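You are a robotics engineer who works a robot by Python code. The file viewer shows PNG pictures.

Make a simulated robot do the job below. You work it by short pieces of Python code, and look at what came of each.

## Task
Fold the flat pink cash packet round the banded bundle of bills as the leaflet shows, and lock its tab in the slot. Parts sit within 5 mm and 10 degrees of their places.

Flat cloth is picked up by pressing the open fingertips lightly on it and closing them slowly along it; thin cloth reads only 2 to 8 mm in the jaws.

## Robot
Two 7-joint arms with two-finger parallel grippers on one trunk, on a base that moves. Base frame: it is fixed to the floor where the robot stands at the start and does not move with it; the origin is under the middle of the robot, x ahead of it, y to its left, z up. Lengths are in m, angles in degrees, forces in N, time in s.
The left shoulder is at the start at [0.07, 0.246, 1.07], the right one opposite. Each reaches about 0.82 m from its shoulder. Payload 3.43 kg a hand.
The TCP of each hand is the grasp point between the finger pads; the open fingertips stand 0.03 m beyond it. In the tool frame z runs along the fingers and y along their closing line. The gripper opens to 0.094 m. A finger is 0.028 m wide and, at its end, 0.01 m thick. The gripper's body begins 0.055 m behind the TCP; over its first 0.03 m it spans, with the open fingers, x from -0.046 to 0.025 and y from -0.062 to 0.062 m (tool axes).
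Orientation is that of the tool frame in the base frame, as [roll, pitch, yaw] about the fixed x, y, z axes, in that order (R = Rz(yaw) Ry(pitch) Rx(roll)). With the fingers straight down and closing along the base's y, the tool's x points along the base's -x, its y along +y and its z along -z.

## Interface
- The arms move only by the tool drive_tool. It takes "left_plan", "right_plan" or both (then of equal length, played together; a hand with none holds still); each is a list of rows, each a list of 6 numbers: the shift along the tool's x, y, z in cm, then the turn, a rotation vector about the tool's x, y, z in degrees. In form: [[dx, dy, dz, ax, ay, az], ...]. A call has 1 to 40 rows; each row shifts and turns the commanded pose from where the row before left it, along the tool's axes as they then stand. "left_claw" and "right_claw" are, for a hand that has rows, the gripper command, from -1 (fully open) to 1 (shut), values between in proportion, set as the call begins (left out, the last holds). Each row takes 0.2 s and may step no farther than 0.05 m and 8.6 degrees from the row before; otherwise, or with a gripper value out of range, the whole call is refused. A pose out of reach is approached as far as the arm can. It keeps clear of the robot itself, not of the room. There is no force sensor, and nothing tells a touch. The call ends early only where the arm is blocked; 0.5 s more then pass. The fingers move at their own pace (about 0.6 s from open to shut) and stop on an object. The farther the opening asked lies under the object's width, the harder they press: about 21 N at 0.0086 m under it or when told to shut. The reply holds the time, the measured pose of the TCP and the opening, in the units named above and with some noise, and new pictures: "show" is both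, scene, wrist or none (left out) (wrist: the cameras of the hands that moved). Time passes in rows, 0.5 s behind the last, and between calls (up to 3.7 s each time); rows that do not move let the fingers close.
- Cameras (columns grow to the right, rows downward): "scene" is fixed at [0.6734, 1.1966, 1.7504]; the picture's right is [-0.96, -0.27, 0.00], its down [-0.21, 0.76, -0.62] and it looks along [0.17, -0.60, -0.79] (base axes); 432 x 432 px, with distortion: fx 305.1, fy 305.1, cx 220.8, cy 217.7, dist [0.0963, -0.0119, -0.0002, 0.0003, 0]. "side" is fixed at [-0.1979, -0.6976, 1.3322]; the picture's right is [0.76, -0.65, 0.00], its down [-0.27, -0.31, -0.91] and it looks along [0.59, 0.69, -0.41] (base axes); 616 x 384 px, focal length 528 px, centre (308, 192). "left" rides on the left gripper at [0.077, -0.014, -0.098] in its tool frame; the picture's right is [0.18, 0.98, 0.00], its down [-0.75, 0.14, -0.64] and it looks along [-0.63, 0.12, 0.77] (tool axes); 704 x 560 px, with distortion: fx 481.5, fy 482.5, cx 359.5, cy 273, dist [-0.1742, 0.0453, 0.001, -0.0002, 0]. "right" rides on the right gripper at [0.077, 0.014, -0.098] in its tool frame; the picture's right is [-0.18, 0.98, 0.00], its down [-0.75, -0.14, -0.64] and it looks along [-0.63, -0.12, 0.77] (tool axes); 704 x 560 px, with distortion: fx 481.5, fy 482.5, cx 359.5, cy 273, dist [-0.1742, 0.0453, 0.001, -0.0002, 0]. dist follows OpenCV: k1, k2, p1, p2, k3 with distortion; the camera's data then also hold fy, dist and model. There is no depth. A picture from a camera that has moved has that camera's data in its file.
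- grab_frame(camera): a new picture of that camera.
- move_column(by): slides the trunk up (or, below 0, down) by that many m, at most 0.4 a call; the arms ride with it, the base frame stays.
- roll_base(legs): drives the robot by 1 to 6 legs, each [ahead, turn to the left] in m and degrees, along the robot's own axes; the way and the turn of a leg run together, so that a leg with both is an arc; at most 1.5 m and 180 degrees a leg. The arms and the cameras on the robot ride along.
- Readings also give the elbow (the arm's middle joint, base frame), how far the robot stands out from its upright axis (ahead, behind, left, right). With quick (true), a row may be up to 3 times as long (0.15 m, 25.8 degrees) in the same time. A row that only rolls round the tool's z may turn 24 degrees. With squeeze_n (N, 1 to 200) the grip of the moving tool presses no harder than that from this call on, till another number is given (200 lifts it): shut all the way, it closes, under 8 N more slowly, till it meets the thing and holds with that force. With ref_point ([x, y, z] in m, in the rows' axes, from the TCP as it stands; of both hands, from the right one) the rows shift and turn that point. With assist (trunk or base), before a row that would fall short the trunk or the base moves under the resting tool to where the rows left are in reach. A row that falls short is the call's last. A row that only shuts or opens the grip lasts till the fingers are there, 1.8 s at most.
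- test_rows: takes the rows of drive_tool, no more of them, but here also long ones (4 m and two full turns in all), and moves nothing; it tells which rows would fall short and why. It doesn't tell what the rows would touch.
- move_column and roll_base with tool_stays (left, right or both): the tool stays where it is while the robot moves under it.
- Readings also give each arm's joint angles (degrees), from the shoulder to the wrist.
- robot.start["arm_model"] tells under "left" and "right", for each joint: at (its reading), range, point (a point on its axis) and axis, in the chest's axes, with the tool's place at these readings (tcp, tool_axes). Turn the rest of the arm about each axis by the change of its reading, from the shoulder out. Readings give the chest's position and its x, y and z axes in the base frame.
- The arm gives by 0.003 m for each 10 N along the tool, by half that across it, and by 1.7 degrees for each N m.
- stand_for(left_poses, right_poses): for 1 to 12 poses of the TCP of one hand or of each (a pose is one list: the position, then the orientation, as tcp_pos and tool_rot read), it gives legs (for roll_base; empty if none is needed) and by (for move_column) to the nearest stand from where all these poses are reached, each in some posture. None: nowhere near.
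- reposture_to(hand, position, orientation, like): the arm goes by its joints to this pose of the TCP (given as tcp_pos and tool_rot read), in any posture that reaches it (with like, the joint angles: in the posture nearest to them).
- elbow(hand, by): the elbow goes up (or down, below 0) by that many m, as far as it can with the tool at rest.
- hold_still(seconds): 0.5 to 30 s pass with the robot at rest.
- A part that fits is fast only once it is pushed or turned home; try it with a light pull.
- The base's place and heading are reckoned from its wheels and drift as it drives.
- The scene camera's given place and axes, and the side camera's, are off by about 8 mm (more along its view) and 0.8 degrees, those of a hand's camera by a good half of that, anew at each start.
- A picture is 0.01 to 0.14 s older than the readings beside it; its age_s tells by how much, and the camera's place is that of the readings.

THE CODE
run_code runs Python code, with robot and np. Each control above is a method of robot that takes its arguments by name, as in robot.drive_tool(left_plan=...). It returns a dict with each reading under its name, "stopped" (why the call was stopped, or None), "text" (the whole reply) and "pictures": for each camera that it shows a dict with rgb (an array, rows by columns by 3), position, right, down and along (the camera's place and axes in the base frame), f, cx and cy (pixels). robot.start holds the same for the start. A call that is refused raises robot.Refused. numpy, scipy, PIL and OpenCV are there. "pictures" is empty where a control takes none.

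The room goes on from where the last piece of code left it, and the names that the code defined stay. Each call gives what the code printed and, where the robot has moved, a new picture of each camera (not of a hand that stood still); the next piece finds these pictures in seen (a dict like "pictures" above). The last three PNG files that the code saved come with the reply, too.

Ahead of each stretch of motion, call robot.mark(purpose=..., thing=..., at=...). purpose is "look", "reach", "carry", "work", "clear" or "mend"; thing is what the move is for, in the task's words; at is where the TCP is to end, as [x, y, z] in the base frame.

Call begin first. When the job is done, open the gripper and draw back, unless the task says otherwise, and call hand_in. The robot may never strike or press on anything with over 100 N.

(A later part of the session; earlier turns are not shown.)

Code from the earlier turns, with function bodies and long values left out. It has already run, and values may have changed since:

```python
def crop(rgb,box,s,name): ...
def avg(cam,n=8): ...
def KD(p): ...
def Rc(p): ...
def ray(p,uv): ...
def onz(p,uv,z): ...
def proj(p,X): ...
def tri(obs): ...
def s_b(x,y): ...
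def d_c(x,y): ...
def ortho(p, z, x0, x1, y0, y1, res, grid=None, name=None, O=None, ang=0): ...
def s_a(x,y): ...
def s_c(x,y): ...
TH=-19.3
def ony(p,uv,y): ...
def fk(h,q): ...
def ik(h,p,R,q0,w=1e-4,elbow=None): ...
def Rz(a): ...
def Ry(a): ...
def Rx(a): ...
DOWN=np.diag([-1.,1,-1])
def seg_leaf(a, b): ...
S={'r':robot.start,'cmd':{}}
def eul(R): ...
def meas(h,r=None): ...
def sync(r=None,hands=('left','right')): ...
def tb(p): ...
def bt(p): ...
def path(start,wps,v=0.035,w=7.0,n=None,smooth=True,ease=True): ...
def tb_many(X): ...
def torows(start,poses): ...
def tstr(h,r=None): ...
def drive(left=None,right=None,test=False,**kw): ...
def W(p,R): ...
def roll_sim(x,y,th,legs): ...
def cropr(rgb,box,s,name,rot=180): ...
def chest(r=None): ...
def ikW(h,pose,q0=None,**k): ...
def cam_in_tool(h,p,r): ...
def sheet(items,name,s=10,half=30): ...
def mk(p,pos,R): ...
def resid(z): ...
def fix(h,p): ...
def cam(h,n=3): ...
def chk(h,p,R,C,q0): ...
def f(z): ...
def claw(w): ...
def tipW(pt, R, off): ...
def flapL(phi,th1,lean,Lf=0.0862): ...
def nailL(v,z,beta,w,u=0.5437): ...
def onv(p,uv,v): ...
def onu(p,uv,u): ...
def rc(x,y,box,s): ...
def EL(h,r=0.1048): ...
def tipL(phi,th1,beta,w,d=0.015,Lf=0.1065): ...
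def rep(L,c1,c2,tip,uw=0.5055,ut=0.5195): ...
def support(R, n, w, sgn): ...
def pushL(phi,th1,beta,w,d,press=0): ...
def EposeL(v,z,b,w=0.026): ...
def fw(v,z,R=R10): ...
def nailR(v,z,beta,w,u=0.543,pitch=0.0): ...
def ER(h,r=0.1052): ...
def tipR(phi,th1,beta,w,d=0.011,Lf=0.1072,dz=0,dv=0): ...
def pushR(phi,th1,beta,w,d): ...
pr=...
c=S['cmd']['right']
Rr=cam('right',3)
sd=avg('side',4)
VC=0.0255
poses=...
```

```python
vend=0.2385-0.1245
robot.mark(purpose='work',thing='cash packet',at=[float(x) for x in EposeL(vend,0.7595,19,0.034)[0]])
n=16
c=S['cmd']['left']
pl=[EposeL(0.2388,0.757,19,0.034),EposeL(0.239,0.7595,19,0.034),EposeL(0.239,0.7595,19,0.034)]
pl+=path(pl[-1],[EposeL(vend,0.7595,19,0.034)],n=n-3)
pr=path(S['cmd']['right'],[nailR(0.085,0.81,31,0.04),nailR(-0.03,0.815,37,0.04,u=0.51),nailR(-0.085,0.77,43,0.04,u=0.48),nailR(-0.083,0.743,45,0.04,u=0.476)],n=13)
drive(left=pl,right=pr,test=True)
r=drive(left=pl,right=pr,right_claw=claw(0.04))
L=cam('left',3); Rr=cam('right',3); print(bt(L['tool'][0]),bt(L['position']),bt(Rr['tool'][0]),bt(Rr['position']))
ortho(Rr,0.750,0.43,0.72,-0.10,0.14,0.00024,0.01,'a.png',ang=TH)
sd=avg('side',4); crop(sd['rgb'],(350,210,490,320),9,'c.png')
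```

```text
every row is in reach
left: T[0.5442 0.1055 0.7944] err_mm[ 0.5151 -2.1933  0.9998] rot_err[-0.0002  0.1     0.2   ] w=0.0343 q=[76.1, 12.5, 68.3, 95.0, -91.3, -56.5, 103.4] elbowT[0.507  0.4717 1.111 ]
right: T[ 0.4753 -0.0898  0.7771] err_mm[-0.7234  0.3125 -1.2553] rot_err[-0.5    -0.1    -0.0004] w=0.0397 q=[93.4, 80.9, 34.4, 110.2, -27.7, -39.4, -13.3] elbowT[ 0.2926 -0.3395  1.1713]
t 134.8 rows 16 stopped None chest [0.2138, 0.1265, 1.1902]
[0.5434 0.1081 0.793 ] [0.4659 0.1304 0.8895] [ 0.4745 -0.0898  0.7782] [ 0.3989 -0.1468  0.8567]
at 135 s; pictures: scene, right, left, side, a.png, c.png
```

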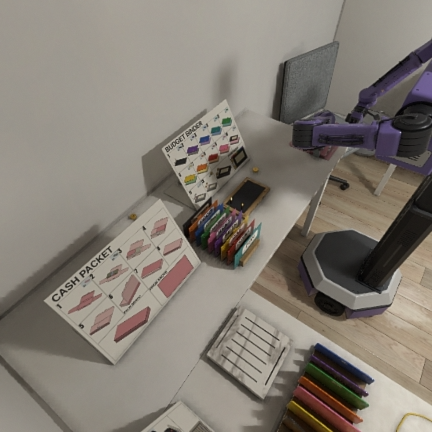

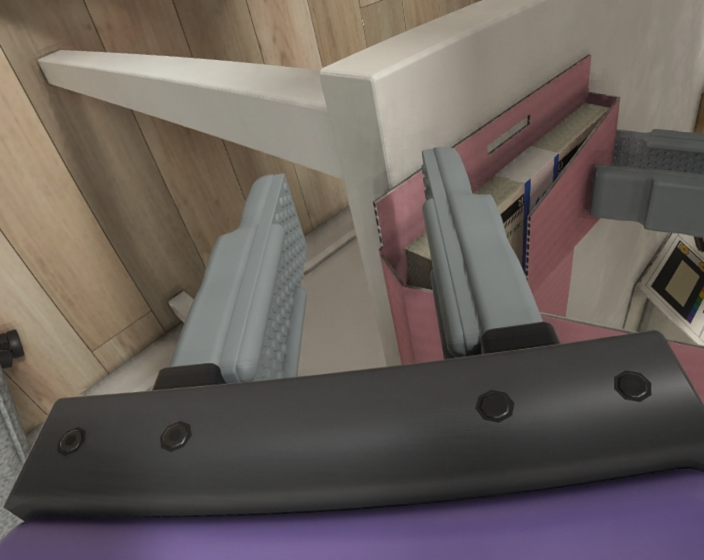

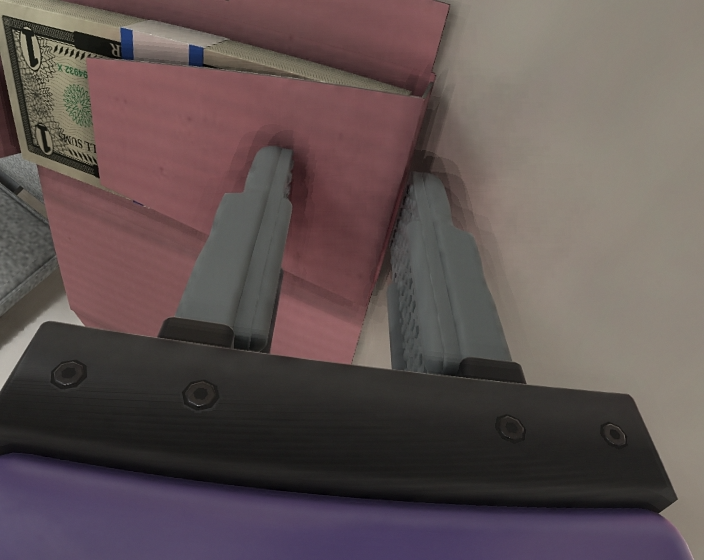

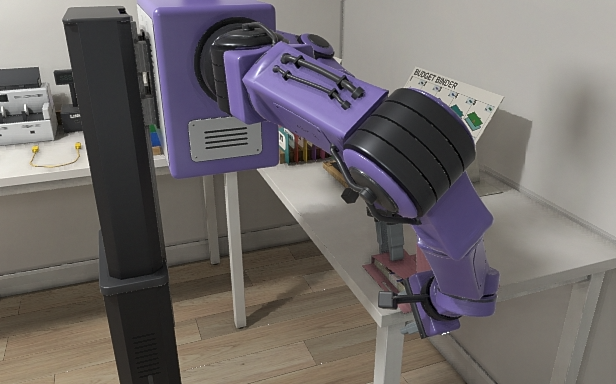

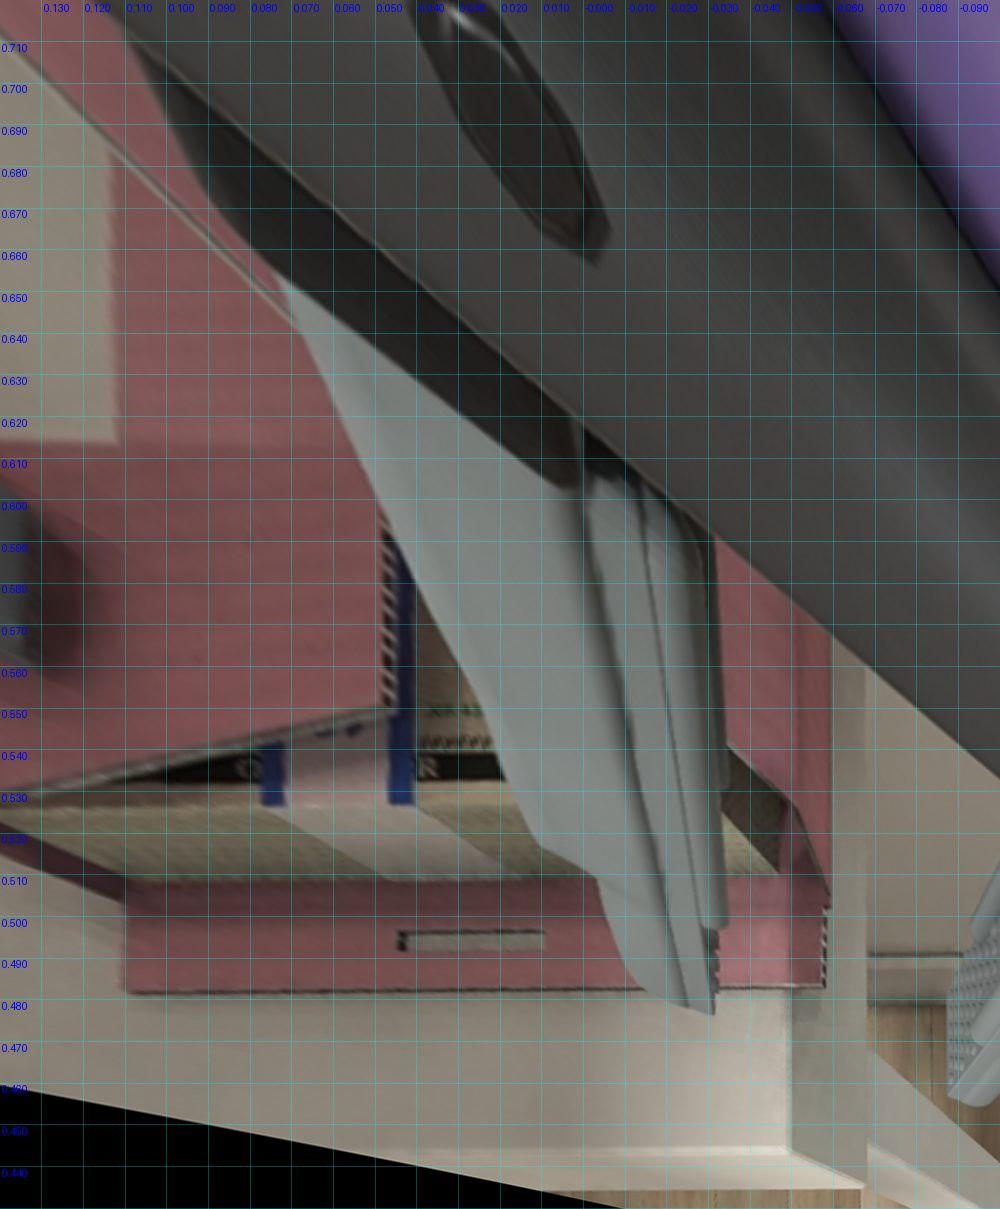

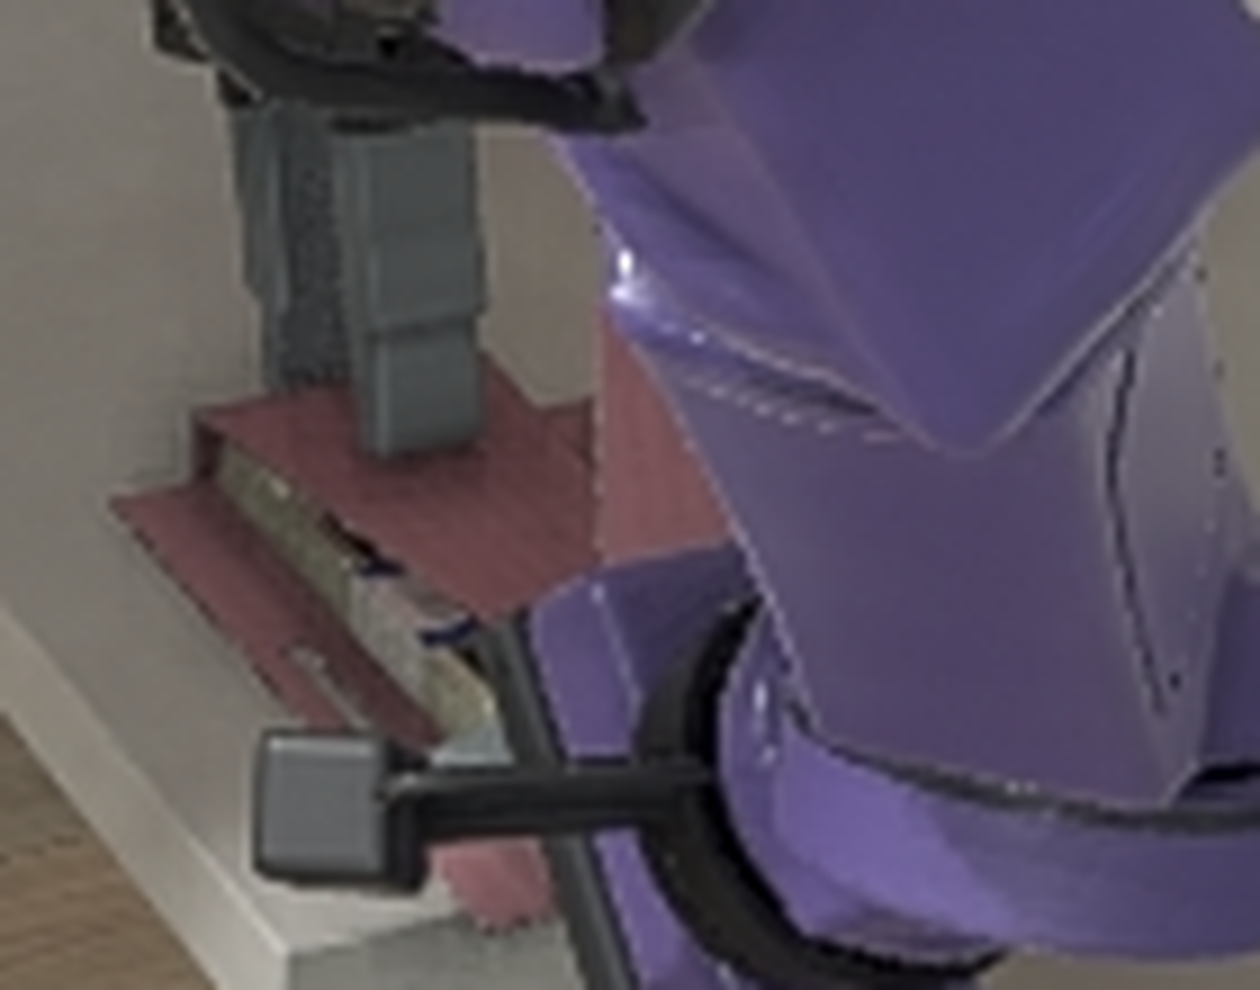

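```python
Rr=cam('right',4)
cropr(Rr['rgb'],(350,170,704,380),4,'a.png',rot=0)
c1=bt(onz(Rr,[(383,252)],0.7505))[0]; print('c1',c1)
c2=onu(Rr,[(403,287)],c1[0])[0]; print('c2',c2,np.degrees(np.arctan2(c2[2]-c1[2],-(c2[1]-c1[1]))),np.linalg.norm(c2-c1))
for uv in((545,315),(700,343)):
    u=c1[0]+0.006
    for k in range(6):
        p=onu(Rr,[uv],u)[0]; s=np.hypot(*(p-c2)[1:]); u=c1[0]+0.127*s
    print(p,s,np.degrees(np.arctan2(p[2]-c2[2],-(p[1]-c2[1]))))
sc=avg('scene',4); crop(sc['rgb'],(280,110,360,190),10,'b.png')
```

```text
c1 [ 0.5043 -0.0581  0.7505]
c2 [ 0.5043 -0.068   0.769 ] 61.95226543428401 0.021003906957342885
[ 0.51   -0.0482  0.8098] 0.045300199983336766 115.94660424204838
[ 0.5161 -0.0265  0.8519] 0.09262059777427907 116.59269606234538
at 135 s; pictures: a.png, b.png
```

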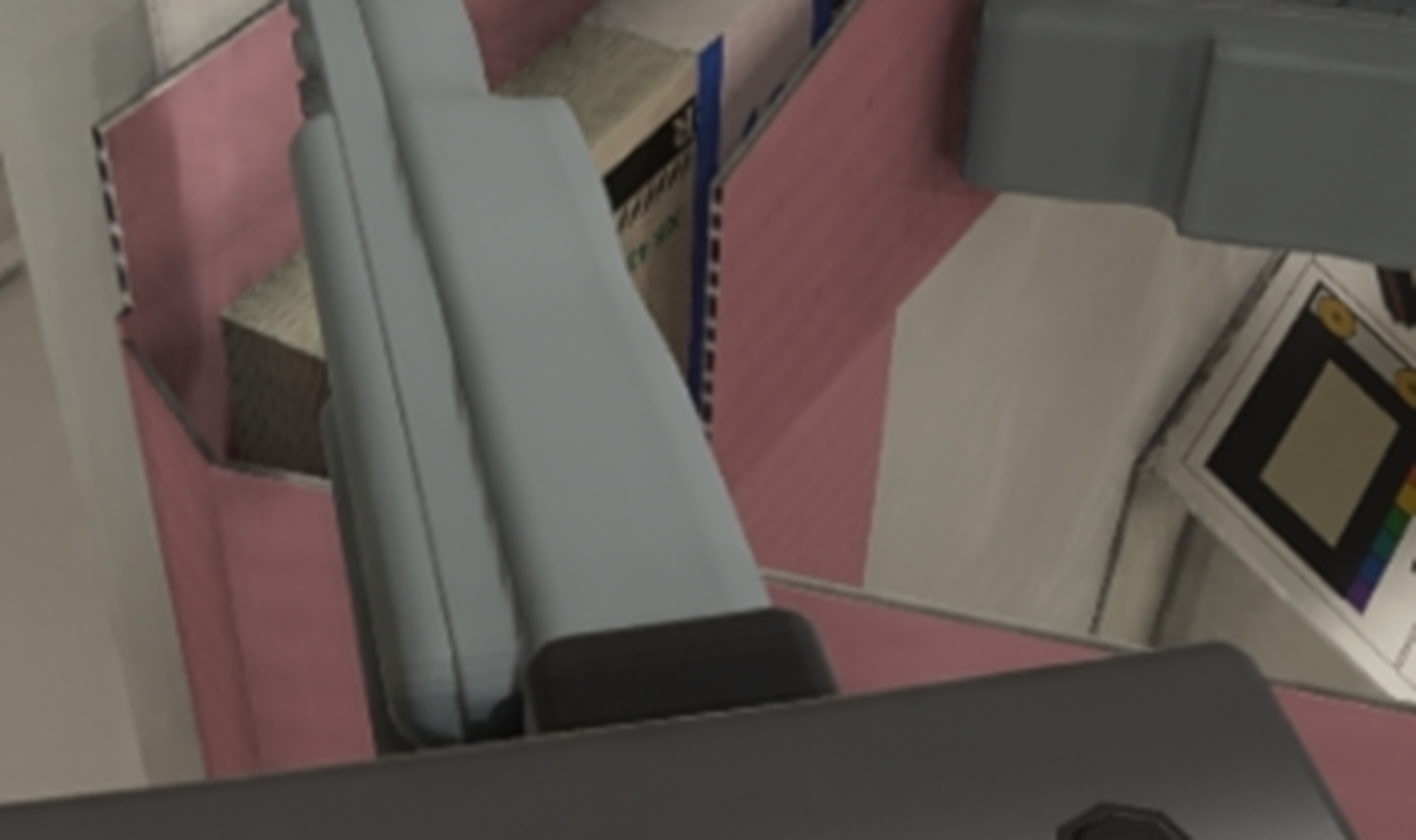

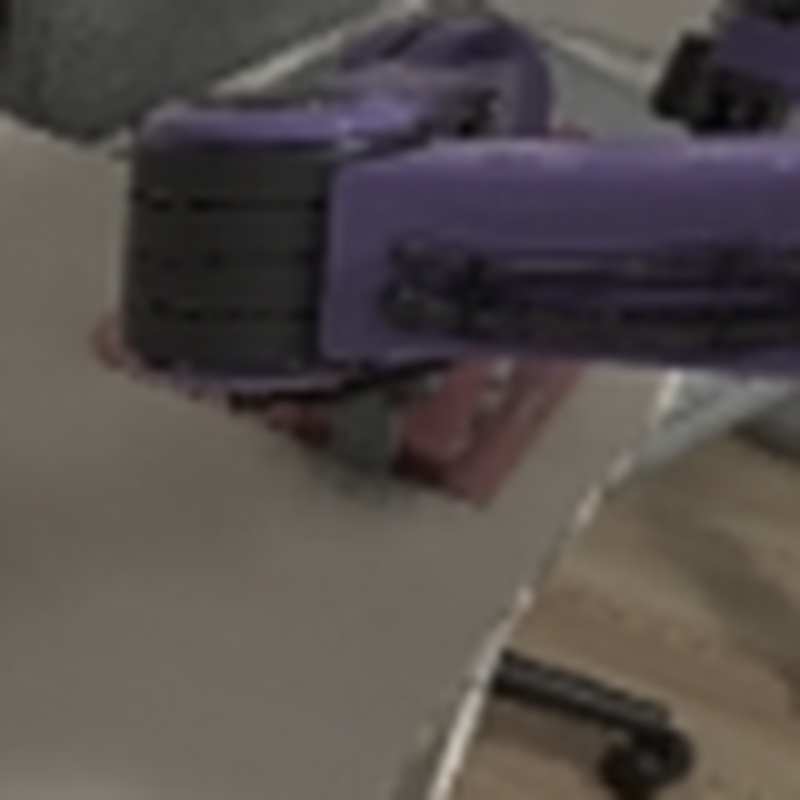

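```python
C1R=-0.0585
def pushR2(phi,th1,beta,d,gap=0.0):
    R=Rx(beta)@DOWN; a=np.radians(phi); n=np.array([0,-np.sin(a),-np.cos(a)]); t=np.array([0,-np.cos(a),np.sin(a)])
    Q=np.array([0.543,C1R-0.0188*np.cos(np.radians(th1)),0.7505+0.0188*np.sin(np.radians(th1))])+d*t+(0.0005+gap)*n
    E=np.array([0,0,0.03]); nt=R.T@n
    lift=max((E-c)@nt for c in(E+[0,-0.009,0],E+[0,0.009,0]))
    return tipW(Q+n*lift,R,E)
robot.mark(purpose='mend',thing='right flap of the cash packet',at=[float(x) for x in pushR2(181,88,40,0.042)[0]])
a=pushR2(116,62,40,0.05,0.016)
pr=path(S['cmd']['right'],[W([0.49,-0.102,0.81],Rx(43)@DOWN),a],v=0.03,ease=False)
pr+=[pushR2(ph,t1,40,d) for ph,t1,d in((118,63,0.05),(130,68,0.049),(143,74,0.047),(156,80,0.045),(168,84,0.043),(177,87,0.042),(182,88,0.042))]
drive(right=pr,test=True)
r=drive(right=pr,right_claw=1.0)
Rr=cam('right',3); L=cam('left',3); print(bt(Rr['tool'][0]),bt(Rr['position']))
ortho(Rr,0.7675,0.47,0.62,-0.085,0.135,0.00018,0.01,'a.png',ang=TH)
Rf=Ry(-35)@Rz(-90)@DOWN
def heelL(u,v,z,R=Rf,w=0.010): return tipW([u,v,z],R,[0,-w/2-0.009,0.03])
pl=path(S['cmd']['left'],[EposeL(0.112,0.782,17,0.034),heelL(0.535,0.075,0.785,Ry(-18)@Rx(-10)@Rz(-45)@DOWN),heelL(0.532,0.043,0.775),heelL(0.532,0.042,0.763)],v=0.02,w=8)
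print(len(pl)); t=drive(left=pl,test=True)
```

```text
every row is in reach
right: T[ 0.5422 -0.0382  0.7983] err_mm[-0.7892 -2.0029  0.9777] rot_err[-0.0002 -0.2    -0.1   ] w=0.0 q=[95.4, 67.8, 39.9, 109.6, -36.2, -34.5, 5.9] elbowT[ 0.3588 -0.3182  1.174 ]
t 137.3 rows 11 stopped None chest [0.2129, 0.127, 1.1881]
[ 0.5433 -0.037   0.7983] [ 0.4672 -0.0873  0.881 ]
16
every row is in reach
at 137 s; pictures: scene, right, side, a.png
```

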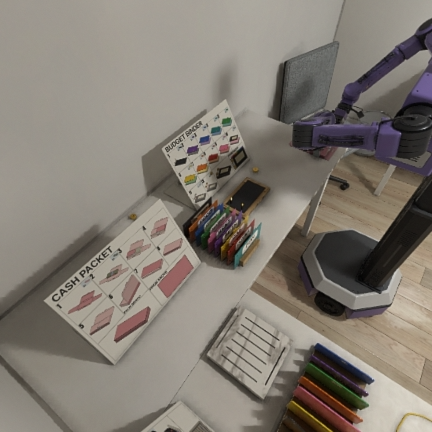

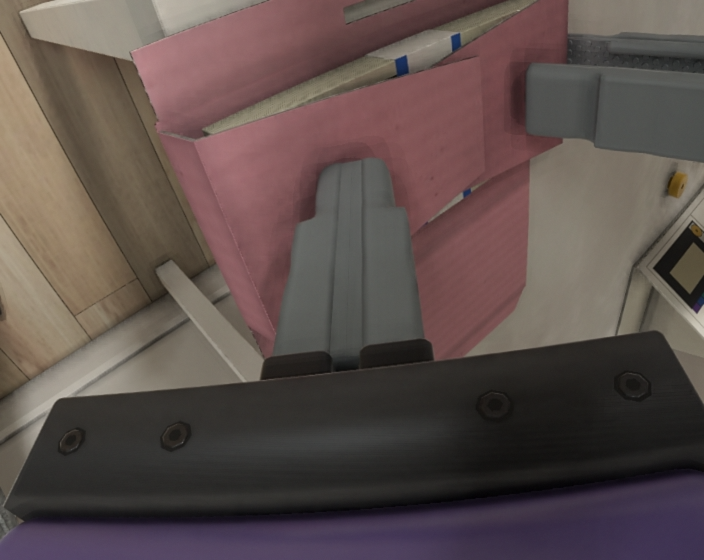

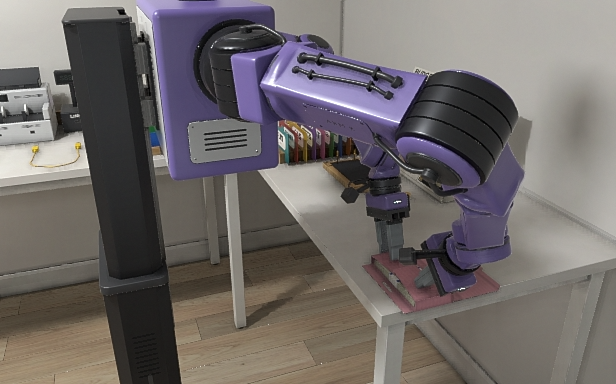

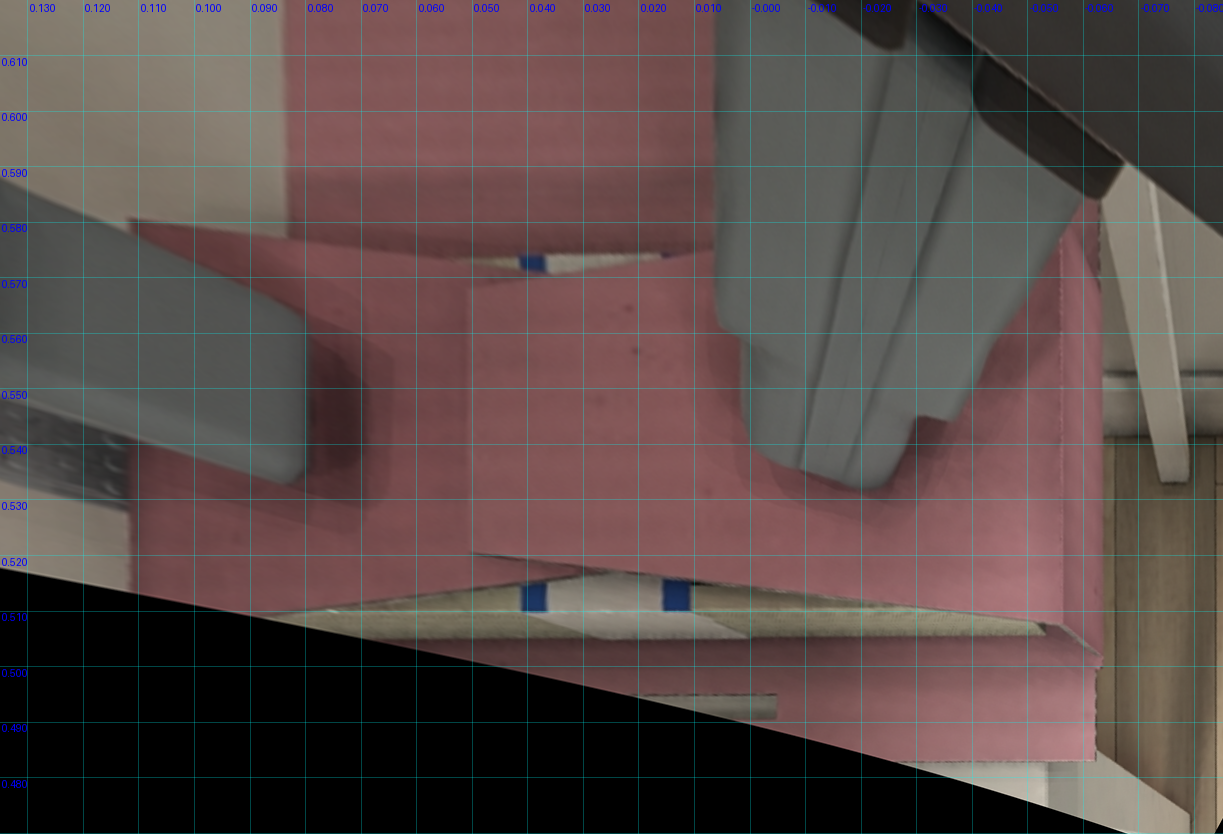

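```python
robot.mark(purpose='work',thing='right wall of the cash packet',at=[float(x) for x in S['cmd']['right'][0]+tb([0,-0.018,0])])
c=S['cmd']['right']
pl=path(S['cmd']['left'],[EposeL(0.114,0.7538,19,0.034)],n=2)
pr=[(c[0]+tb([0,dv,dz]),c[1]) for dv,dz in((0,-0.001),(0,-0.003),(-0.003,-0.003),(-0.007,-0.003),(-0.011,-0.003),(-0.015,-0.0038),(-0.018,-0.0048))]
r=drive(left=pl,right=pr)
Rr=cam('right',3); print(bt(Rr['tool'][0]),bt(Rr['position']))
ortho(Rr,0.7665,0.47,0.62,-0.085,0.135,0.00018,0.01,'a.png',ang=TH)
```

```text
left: T[0.5441 0.1068 0.7906] err_mm[ 0.3686 -0.8672  2.8998] rot_err[-0.4001 -0.0997 -0.1003] w=0.0345 q=[76.0, 12.8, 68.2, 94.9, -91.5, -55.8, 102.7] elbowT[0.5095 0.475  1.1051]
right: T[ 0.5417 -0.0561  0.7966] err_mm[-1.3099 -1.8797  4.0777] rot_err[ 0.1997 -0.3002 -0.0995] w=0.0 q=[94.8, 69.9, 40.4, 107.8, -34.0, -37.5, 3.1] elbowT[ 0.3481 -0.323   1.1758]
t 139.2 rows 7 stopped None chest [0.2125, 0.1279, 1.1869]
[ 0.5405 -0.0543  0.7966] [ 0.4647 -0.105   0.8792]
at 139 s; pictures: scene, right, side, a.png
```

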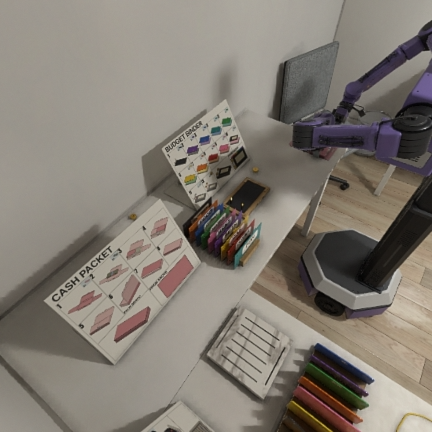

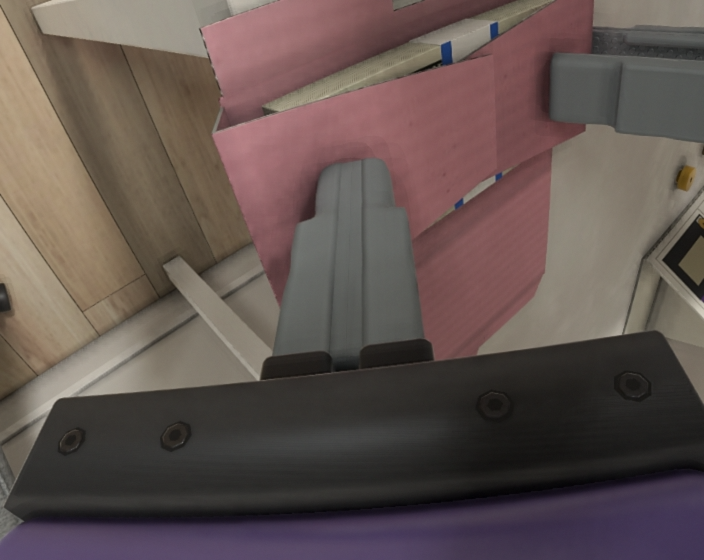

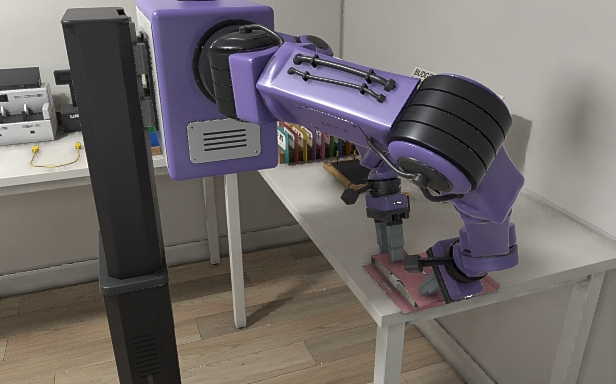

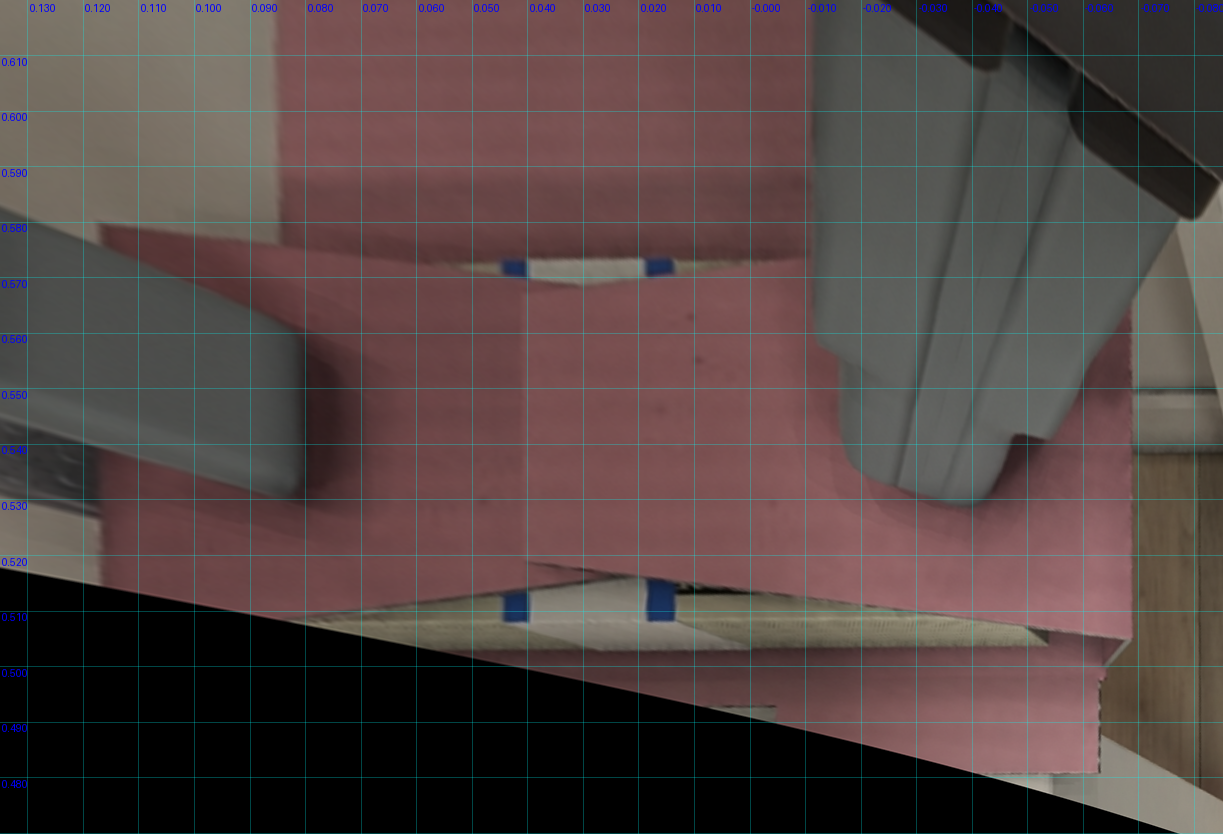

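```python
c=S['cmd']['right']
pr=[(c[0]+tb([0,dv,dz]),c[1]) for dv,dz in((0.003,0.0012),(0.007,0.0025),(0.010,0.0033),(0.0105,0.0036))]
r=drive(right=pr)
Rr=cam('right',3); print(bt(Rr['tool'][0]),bt(Rr['position']))
ortho(Rr,0.768,0.47,0.62,-0.085,0.135,0.00018,0.01,'a.png',ang=TH)
robot.mark(purpose='reach',thing='side flaps of the cash packet',at=[float(x) for x in heelL(0.532,0.040,0.763)[0]])
pl=path(S['cmd']['left'],[EposeL(0.113,0.783,17,0.034),heelL(0.535,0.075,0.786,Ry(-18)@Rx(-10)@Rz(-45)@DOWN),heelL(0.533,0.041,0.776)],v=0.02,w=8)
drive(left=pl,test=True)
r=drive(left=pl,left_claw=claw(0.010))
L=cam('left',3); print(bt(L['tool'][0]),bt(L['position']))
ortho(L,0.768,0.47,0.62,-0.085,0.135,0.00018,0.01,'b.png',ang=TH)
```

```text
right: T[ 0.5418 -0.0447  0.7993] err_mm[-1.1656 -0.992   3.1777] rot_err[ 0.0993 -0.4002 -0.1997] w=0.0 q=[95.7, 68.7, 39.5, 109.3, -35.4, -35.4, 5.0] elbowT[ 0.355  -0.3182  1.1753]
t 140.4 rows 4 stopped None chest [0.2127, 0.1278, 1.1869]
[ 0.5418 -0.0431  0.7997] [ 0.4657 -0.0933  0.8822]
every row is in reach
left: T[0.5273 0.0395 0.8079] err_mm[ 0.0188 -1.507  -0.7046] rot_err[ 0.3003 -0.0992  0.2997] w=0.0091 q=[78.5, -17.3, 59.4, 86.7, -105.9, -93.9, 59.3] elbowT[0.4927 0.3283 1.1216]
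t 144.1 rows 16 stopped None chest [0.2148, 0.1268, 1.1895]
[0.5269 0.0407 0.8068] [0.462  0.1177 0.8821]
at 144 s; pictures: scene, right, left, side, a.png, b.png
```

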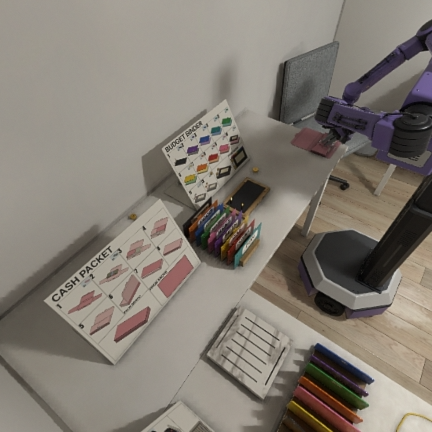

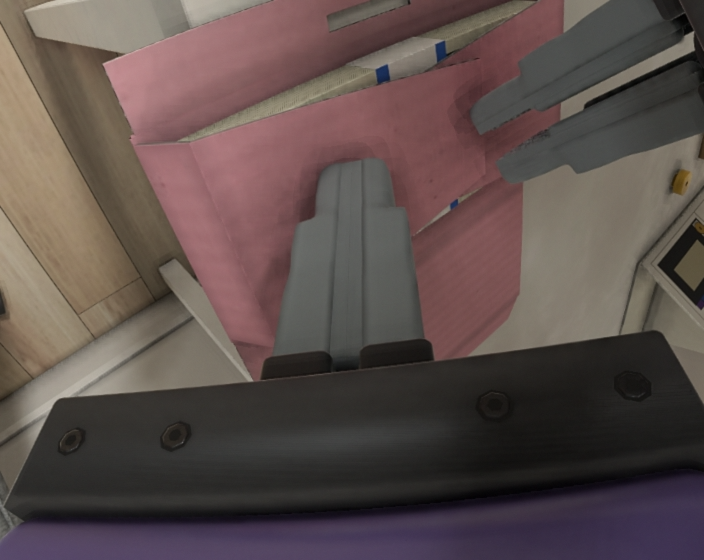

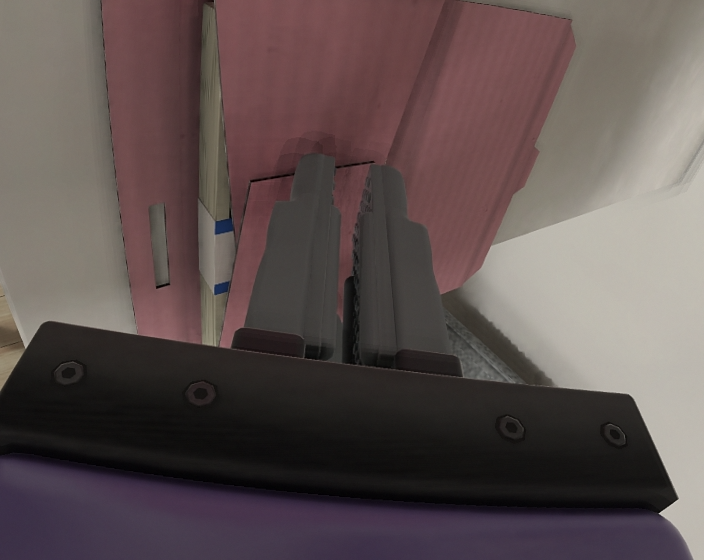

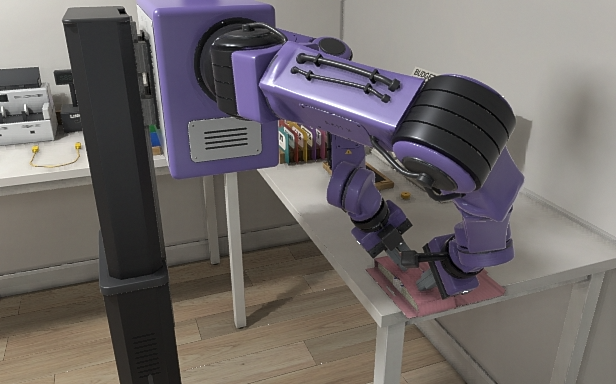

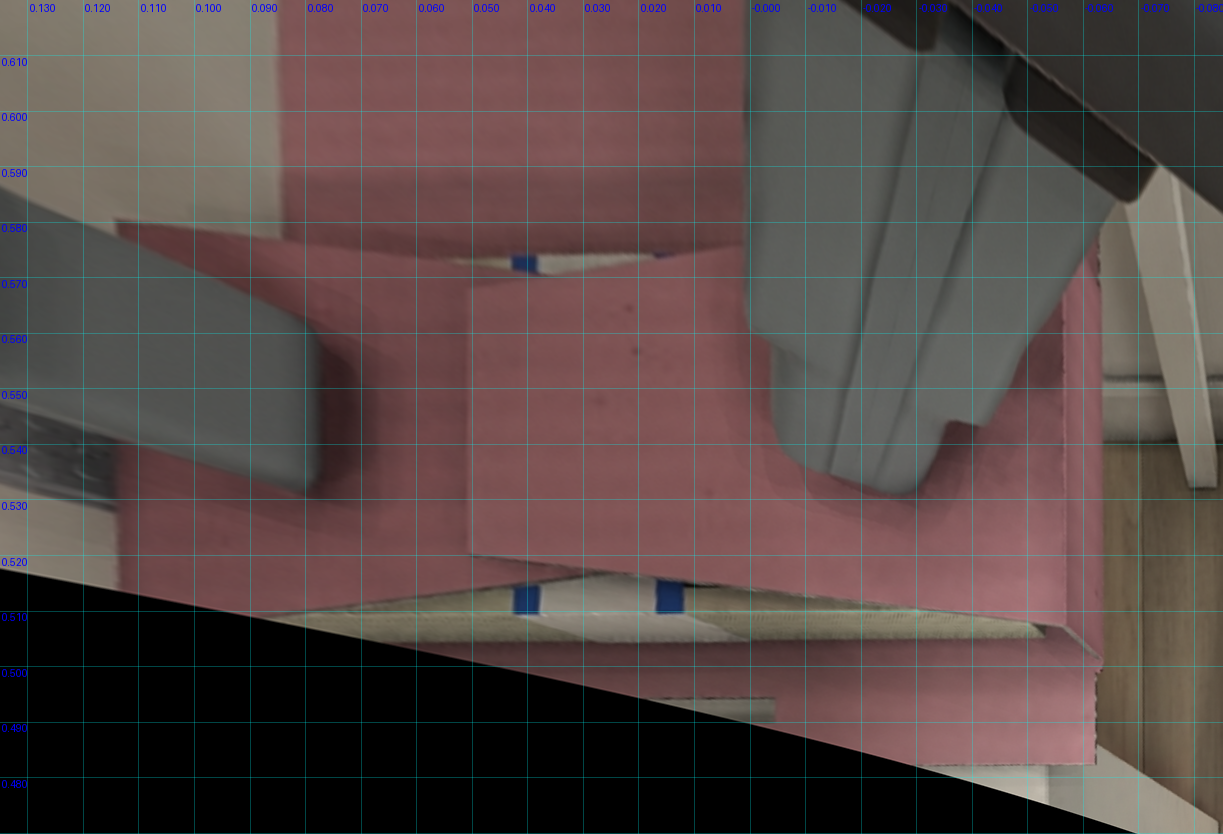

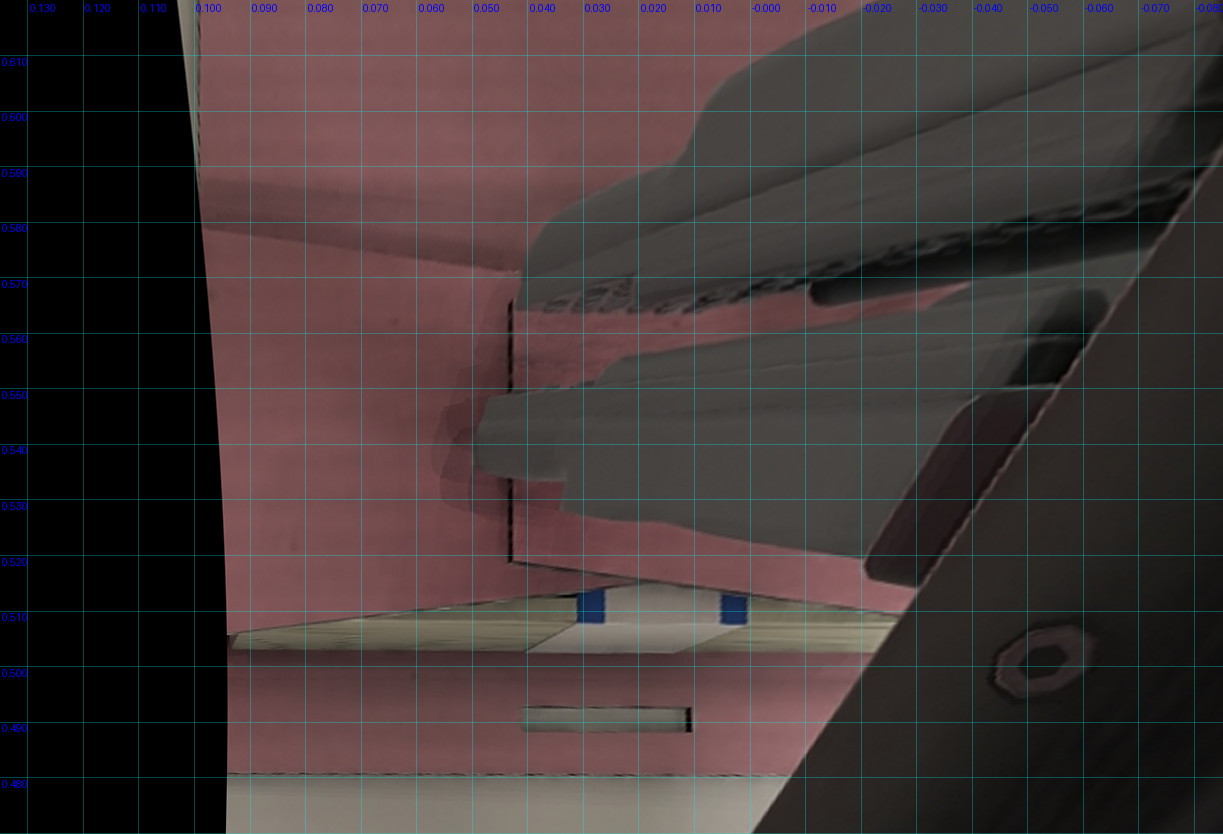

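```python
def walls(Rr,zt=0.768,name='a.png'):
    ortho(Rr,zt,0.47,0.62,-0.095,0.125,0.00018,0.01,name,ang=TH); print('cam',bt(Rr['position']))
robot.mark(purpose='mend',thing='right wall of the cash packet',at=[float(x) for x in S['cmd']['right'][0]+tb([0,0,0.005])])
Ra=cam('right',2); walls(Ra,0.766,'b.png')
c=S['cmd']['right']
r=drive(right=[(c[0]+tb([0,dv,dz]),c[1]) for dv,dz in((-0.001,0.003),(-0.0015,0.0048))])
Rr=cam('right',3); walls(Rr)
```

```text
cam [ 0.4659 -0.094   0.8808]
right: T[ 0.5415 -0.0471  0.8004] err_mm[-1.5097 -1.8375 -0.5223] rot_err[-0.1005 -0.2998 -0.2003] w=0.0 q=[94.0, 69.7, 41.7, 109.3, -37.4, -36.4, 6.6] elbowT[ 0.3486 -0.3235  1.1747]
t 145.0 rows 2 stopped None chest [0.215, 0.1265, 1.1895]
cam [ 0.4648 -0.0964  0.8829]
at 145 s; pictures: scene, right, side, b.png, a.png
```

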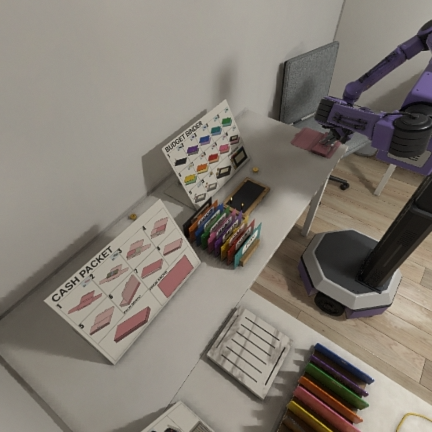

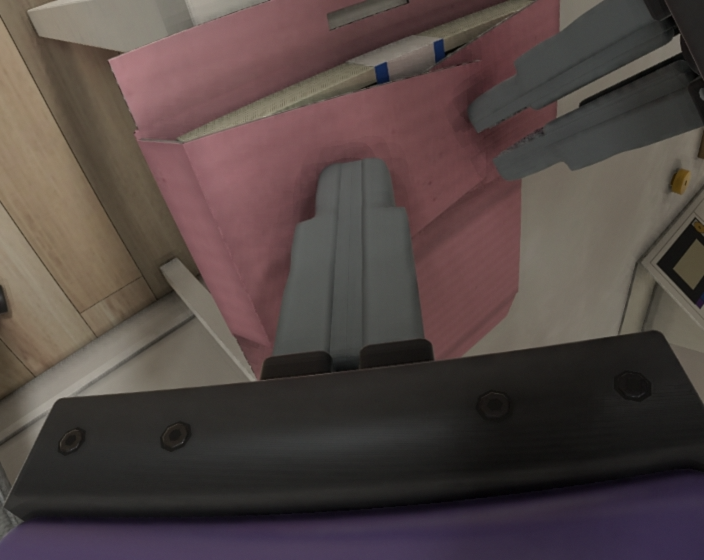

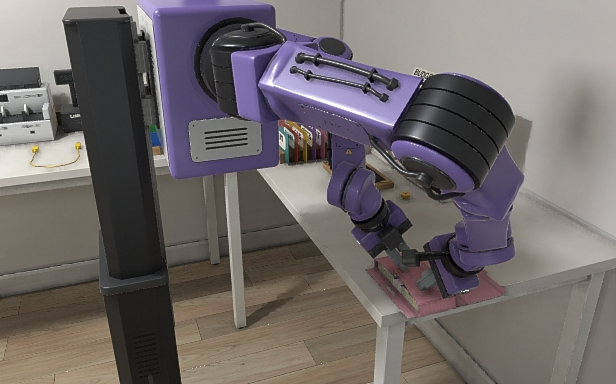

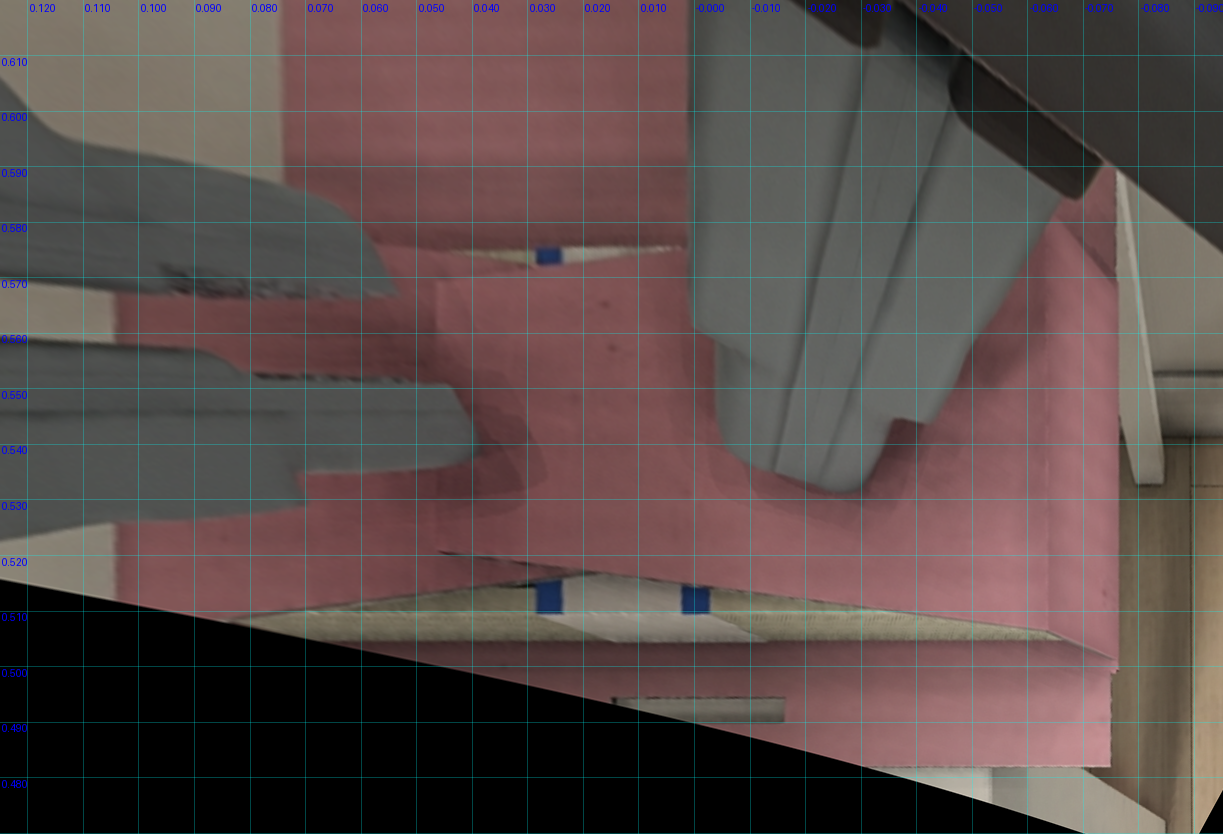

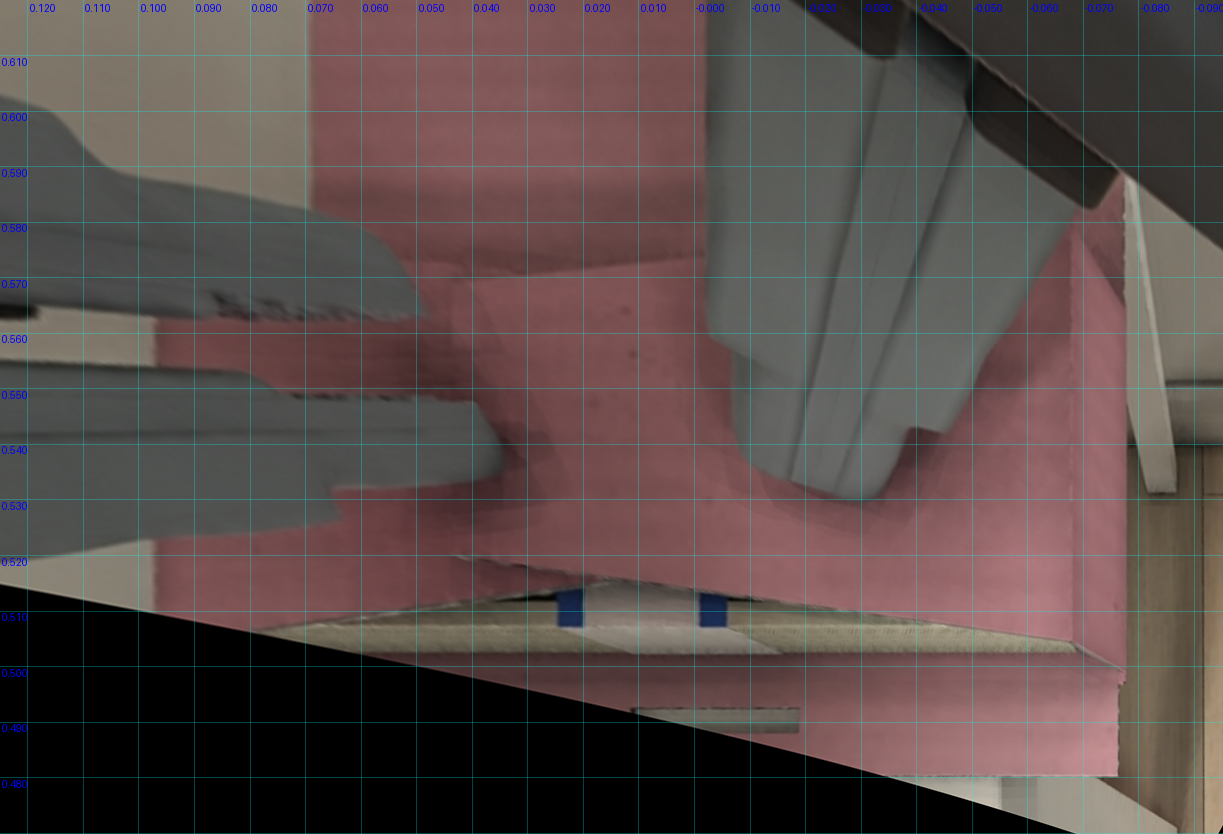

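```python
pl=path(S['cmd']['left'],[heelL(0.533,0.060,0.776),heelL(0.533,0.0625,0.7625)],v=0.012,smooth=False,n=4)
c=S['cmd']['right']
pr=[c]*3+[(c[0]+tb([0,dv,dz]),c[1]) for dv,dz in((0,-0.003),(-0.001,-0.0045),(-0.004,-0.004),(-0.007,-0.0036),(-0.009,-0.0034))]
r=drive(left=pl,right=pr)
Rr=cam('right',3); walls(Rr)
```

```text
left: T[0.5262 0.0608 0.7999] err_mm[-1.094  -1.676   4.7954] rot_err[ 0.0003 -0.4     0.1   ] w=0.0078 q=[76.2, -12.5, 60.1, 90.9, -109.7, -96.1, 60.4] elbowT[0.4951 0.3517 1.1105]
right: T[ 0.5415 -0.0559  0.7995] err_mm[-1.5035 -1.6296  1.9777] rot_err[ 0.1997 -0.3002 -0.0995] w=0.0 q=[93.8, 70.8, 42.1, 108.4, -35.8, -38.1, 5.0] elbowT[ 0.343  -0.3245  1.1757]
t 147.1 rows 8 stopped None chest [0.2128, 0.1265, 1.1875]
cam [ 0.4661 -0.1047  0.8823]
at 147 s; pictures: scene, right, left, side, a.png
```

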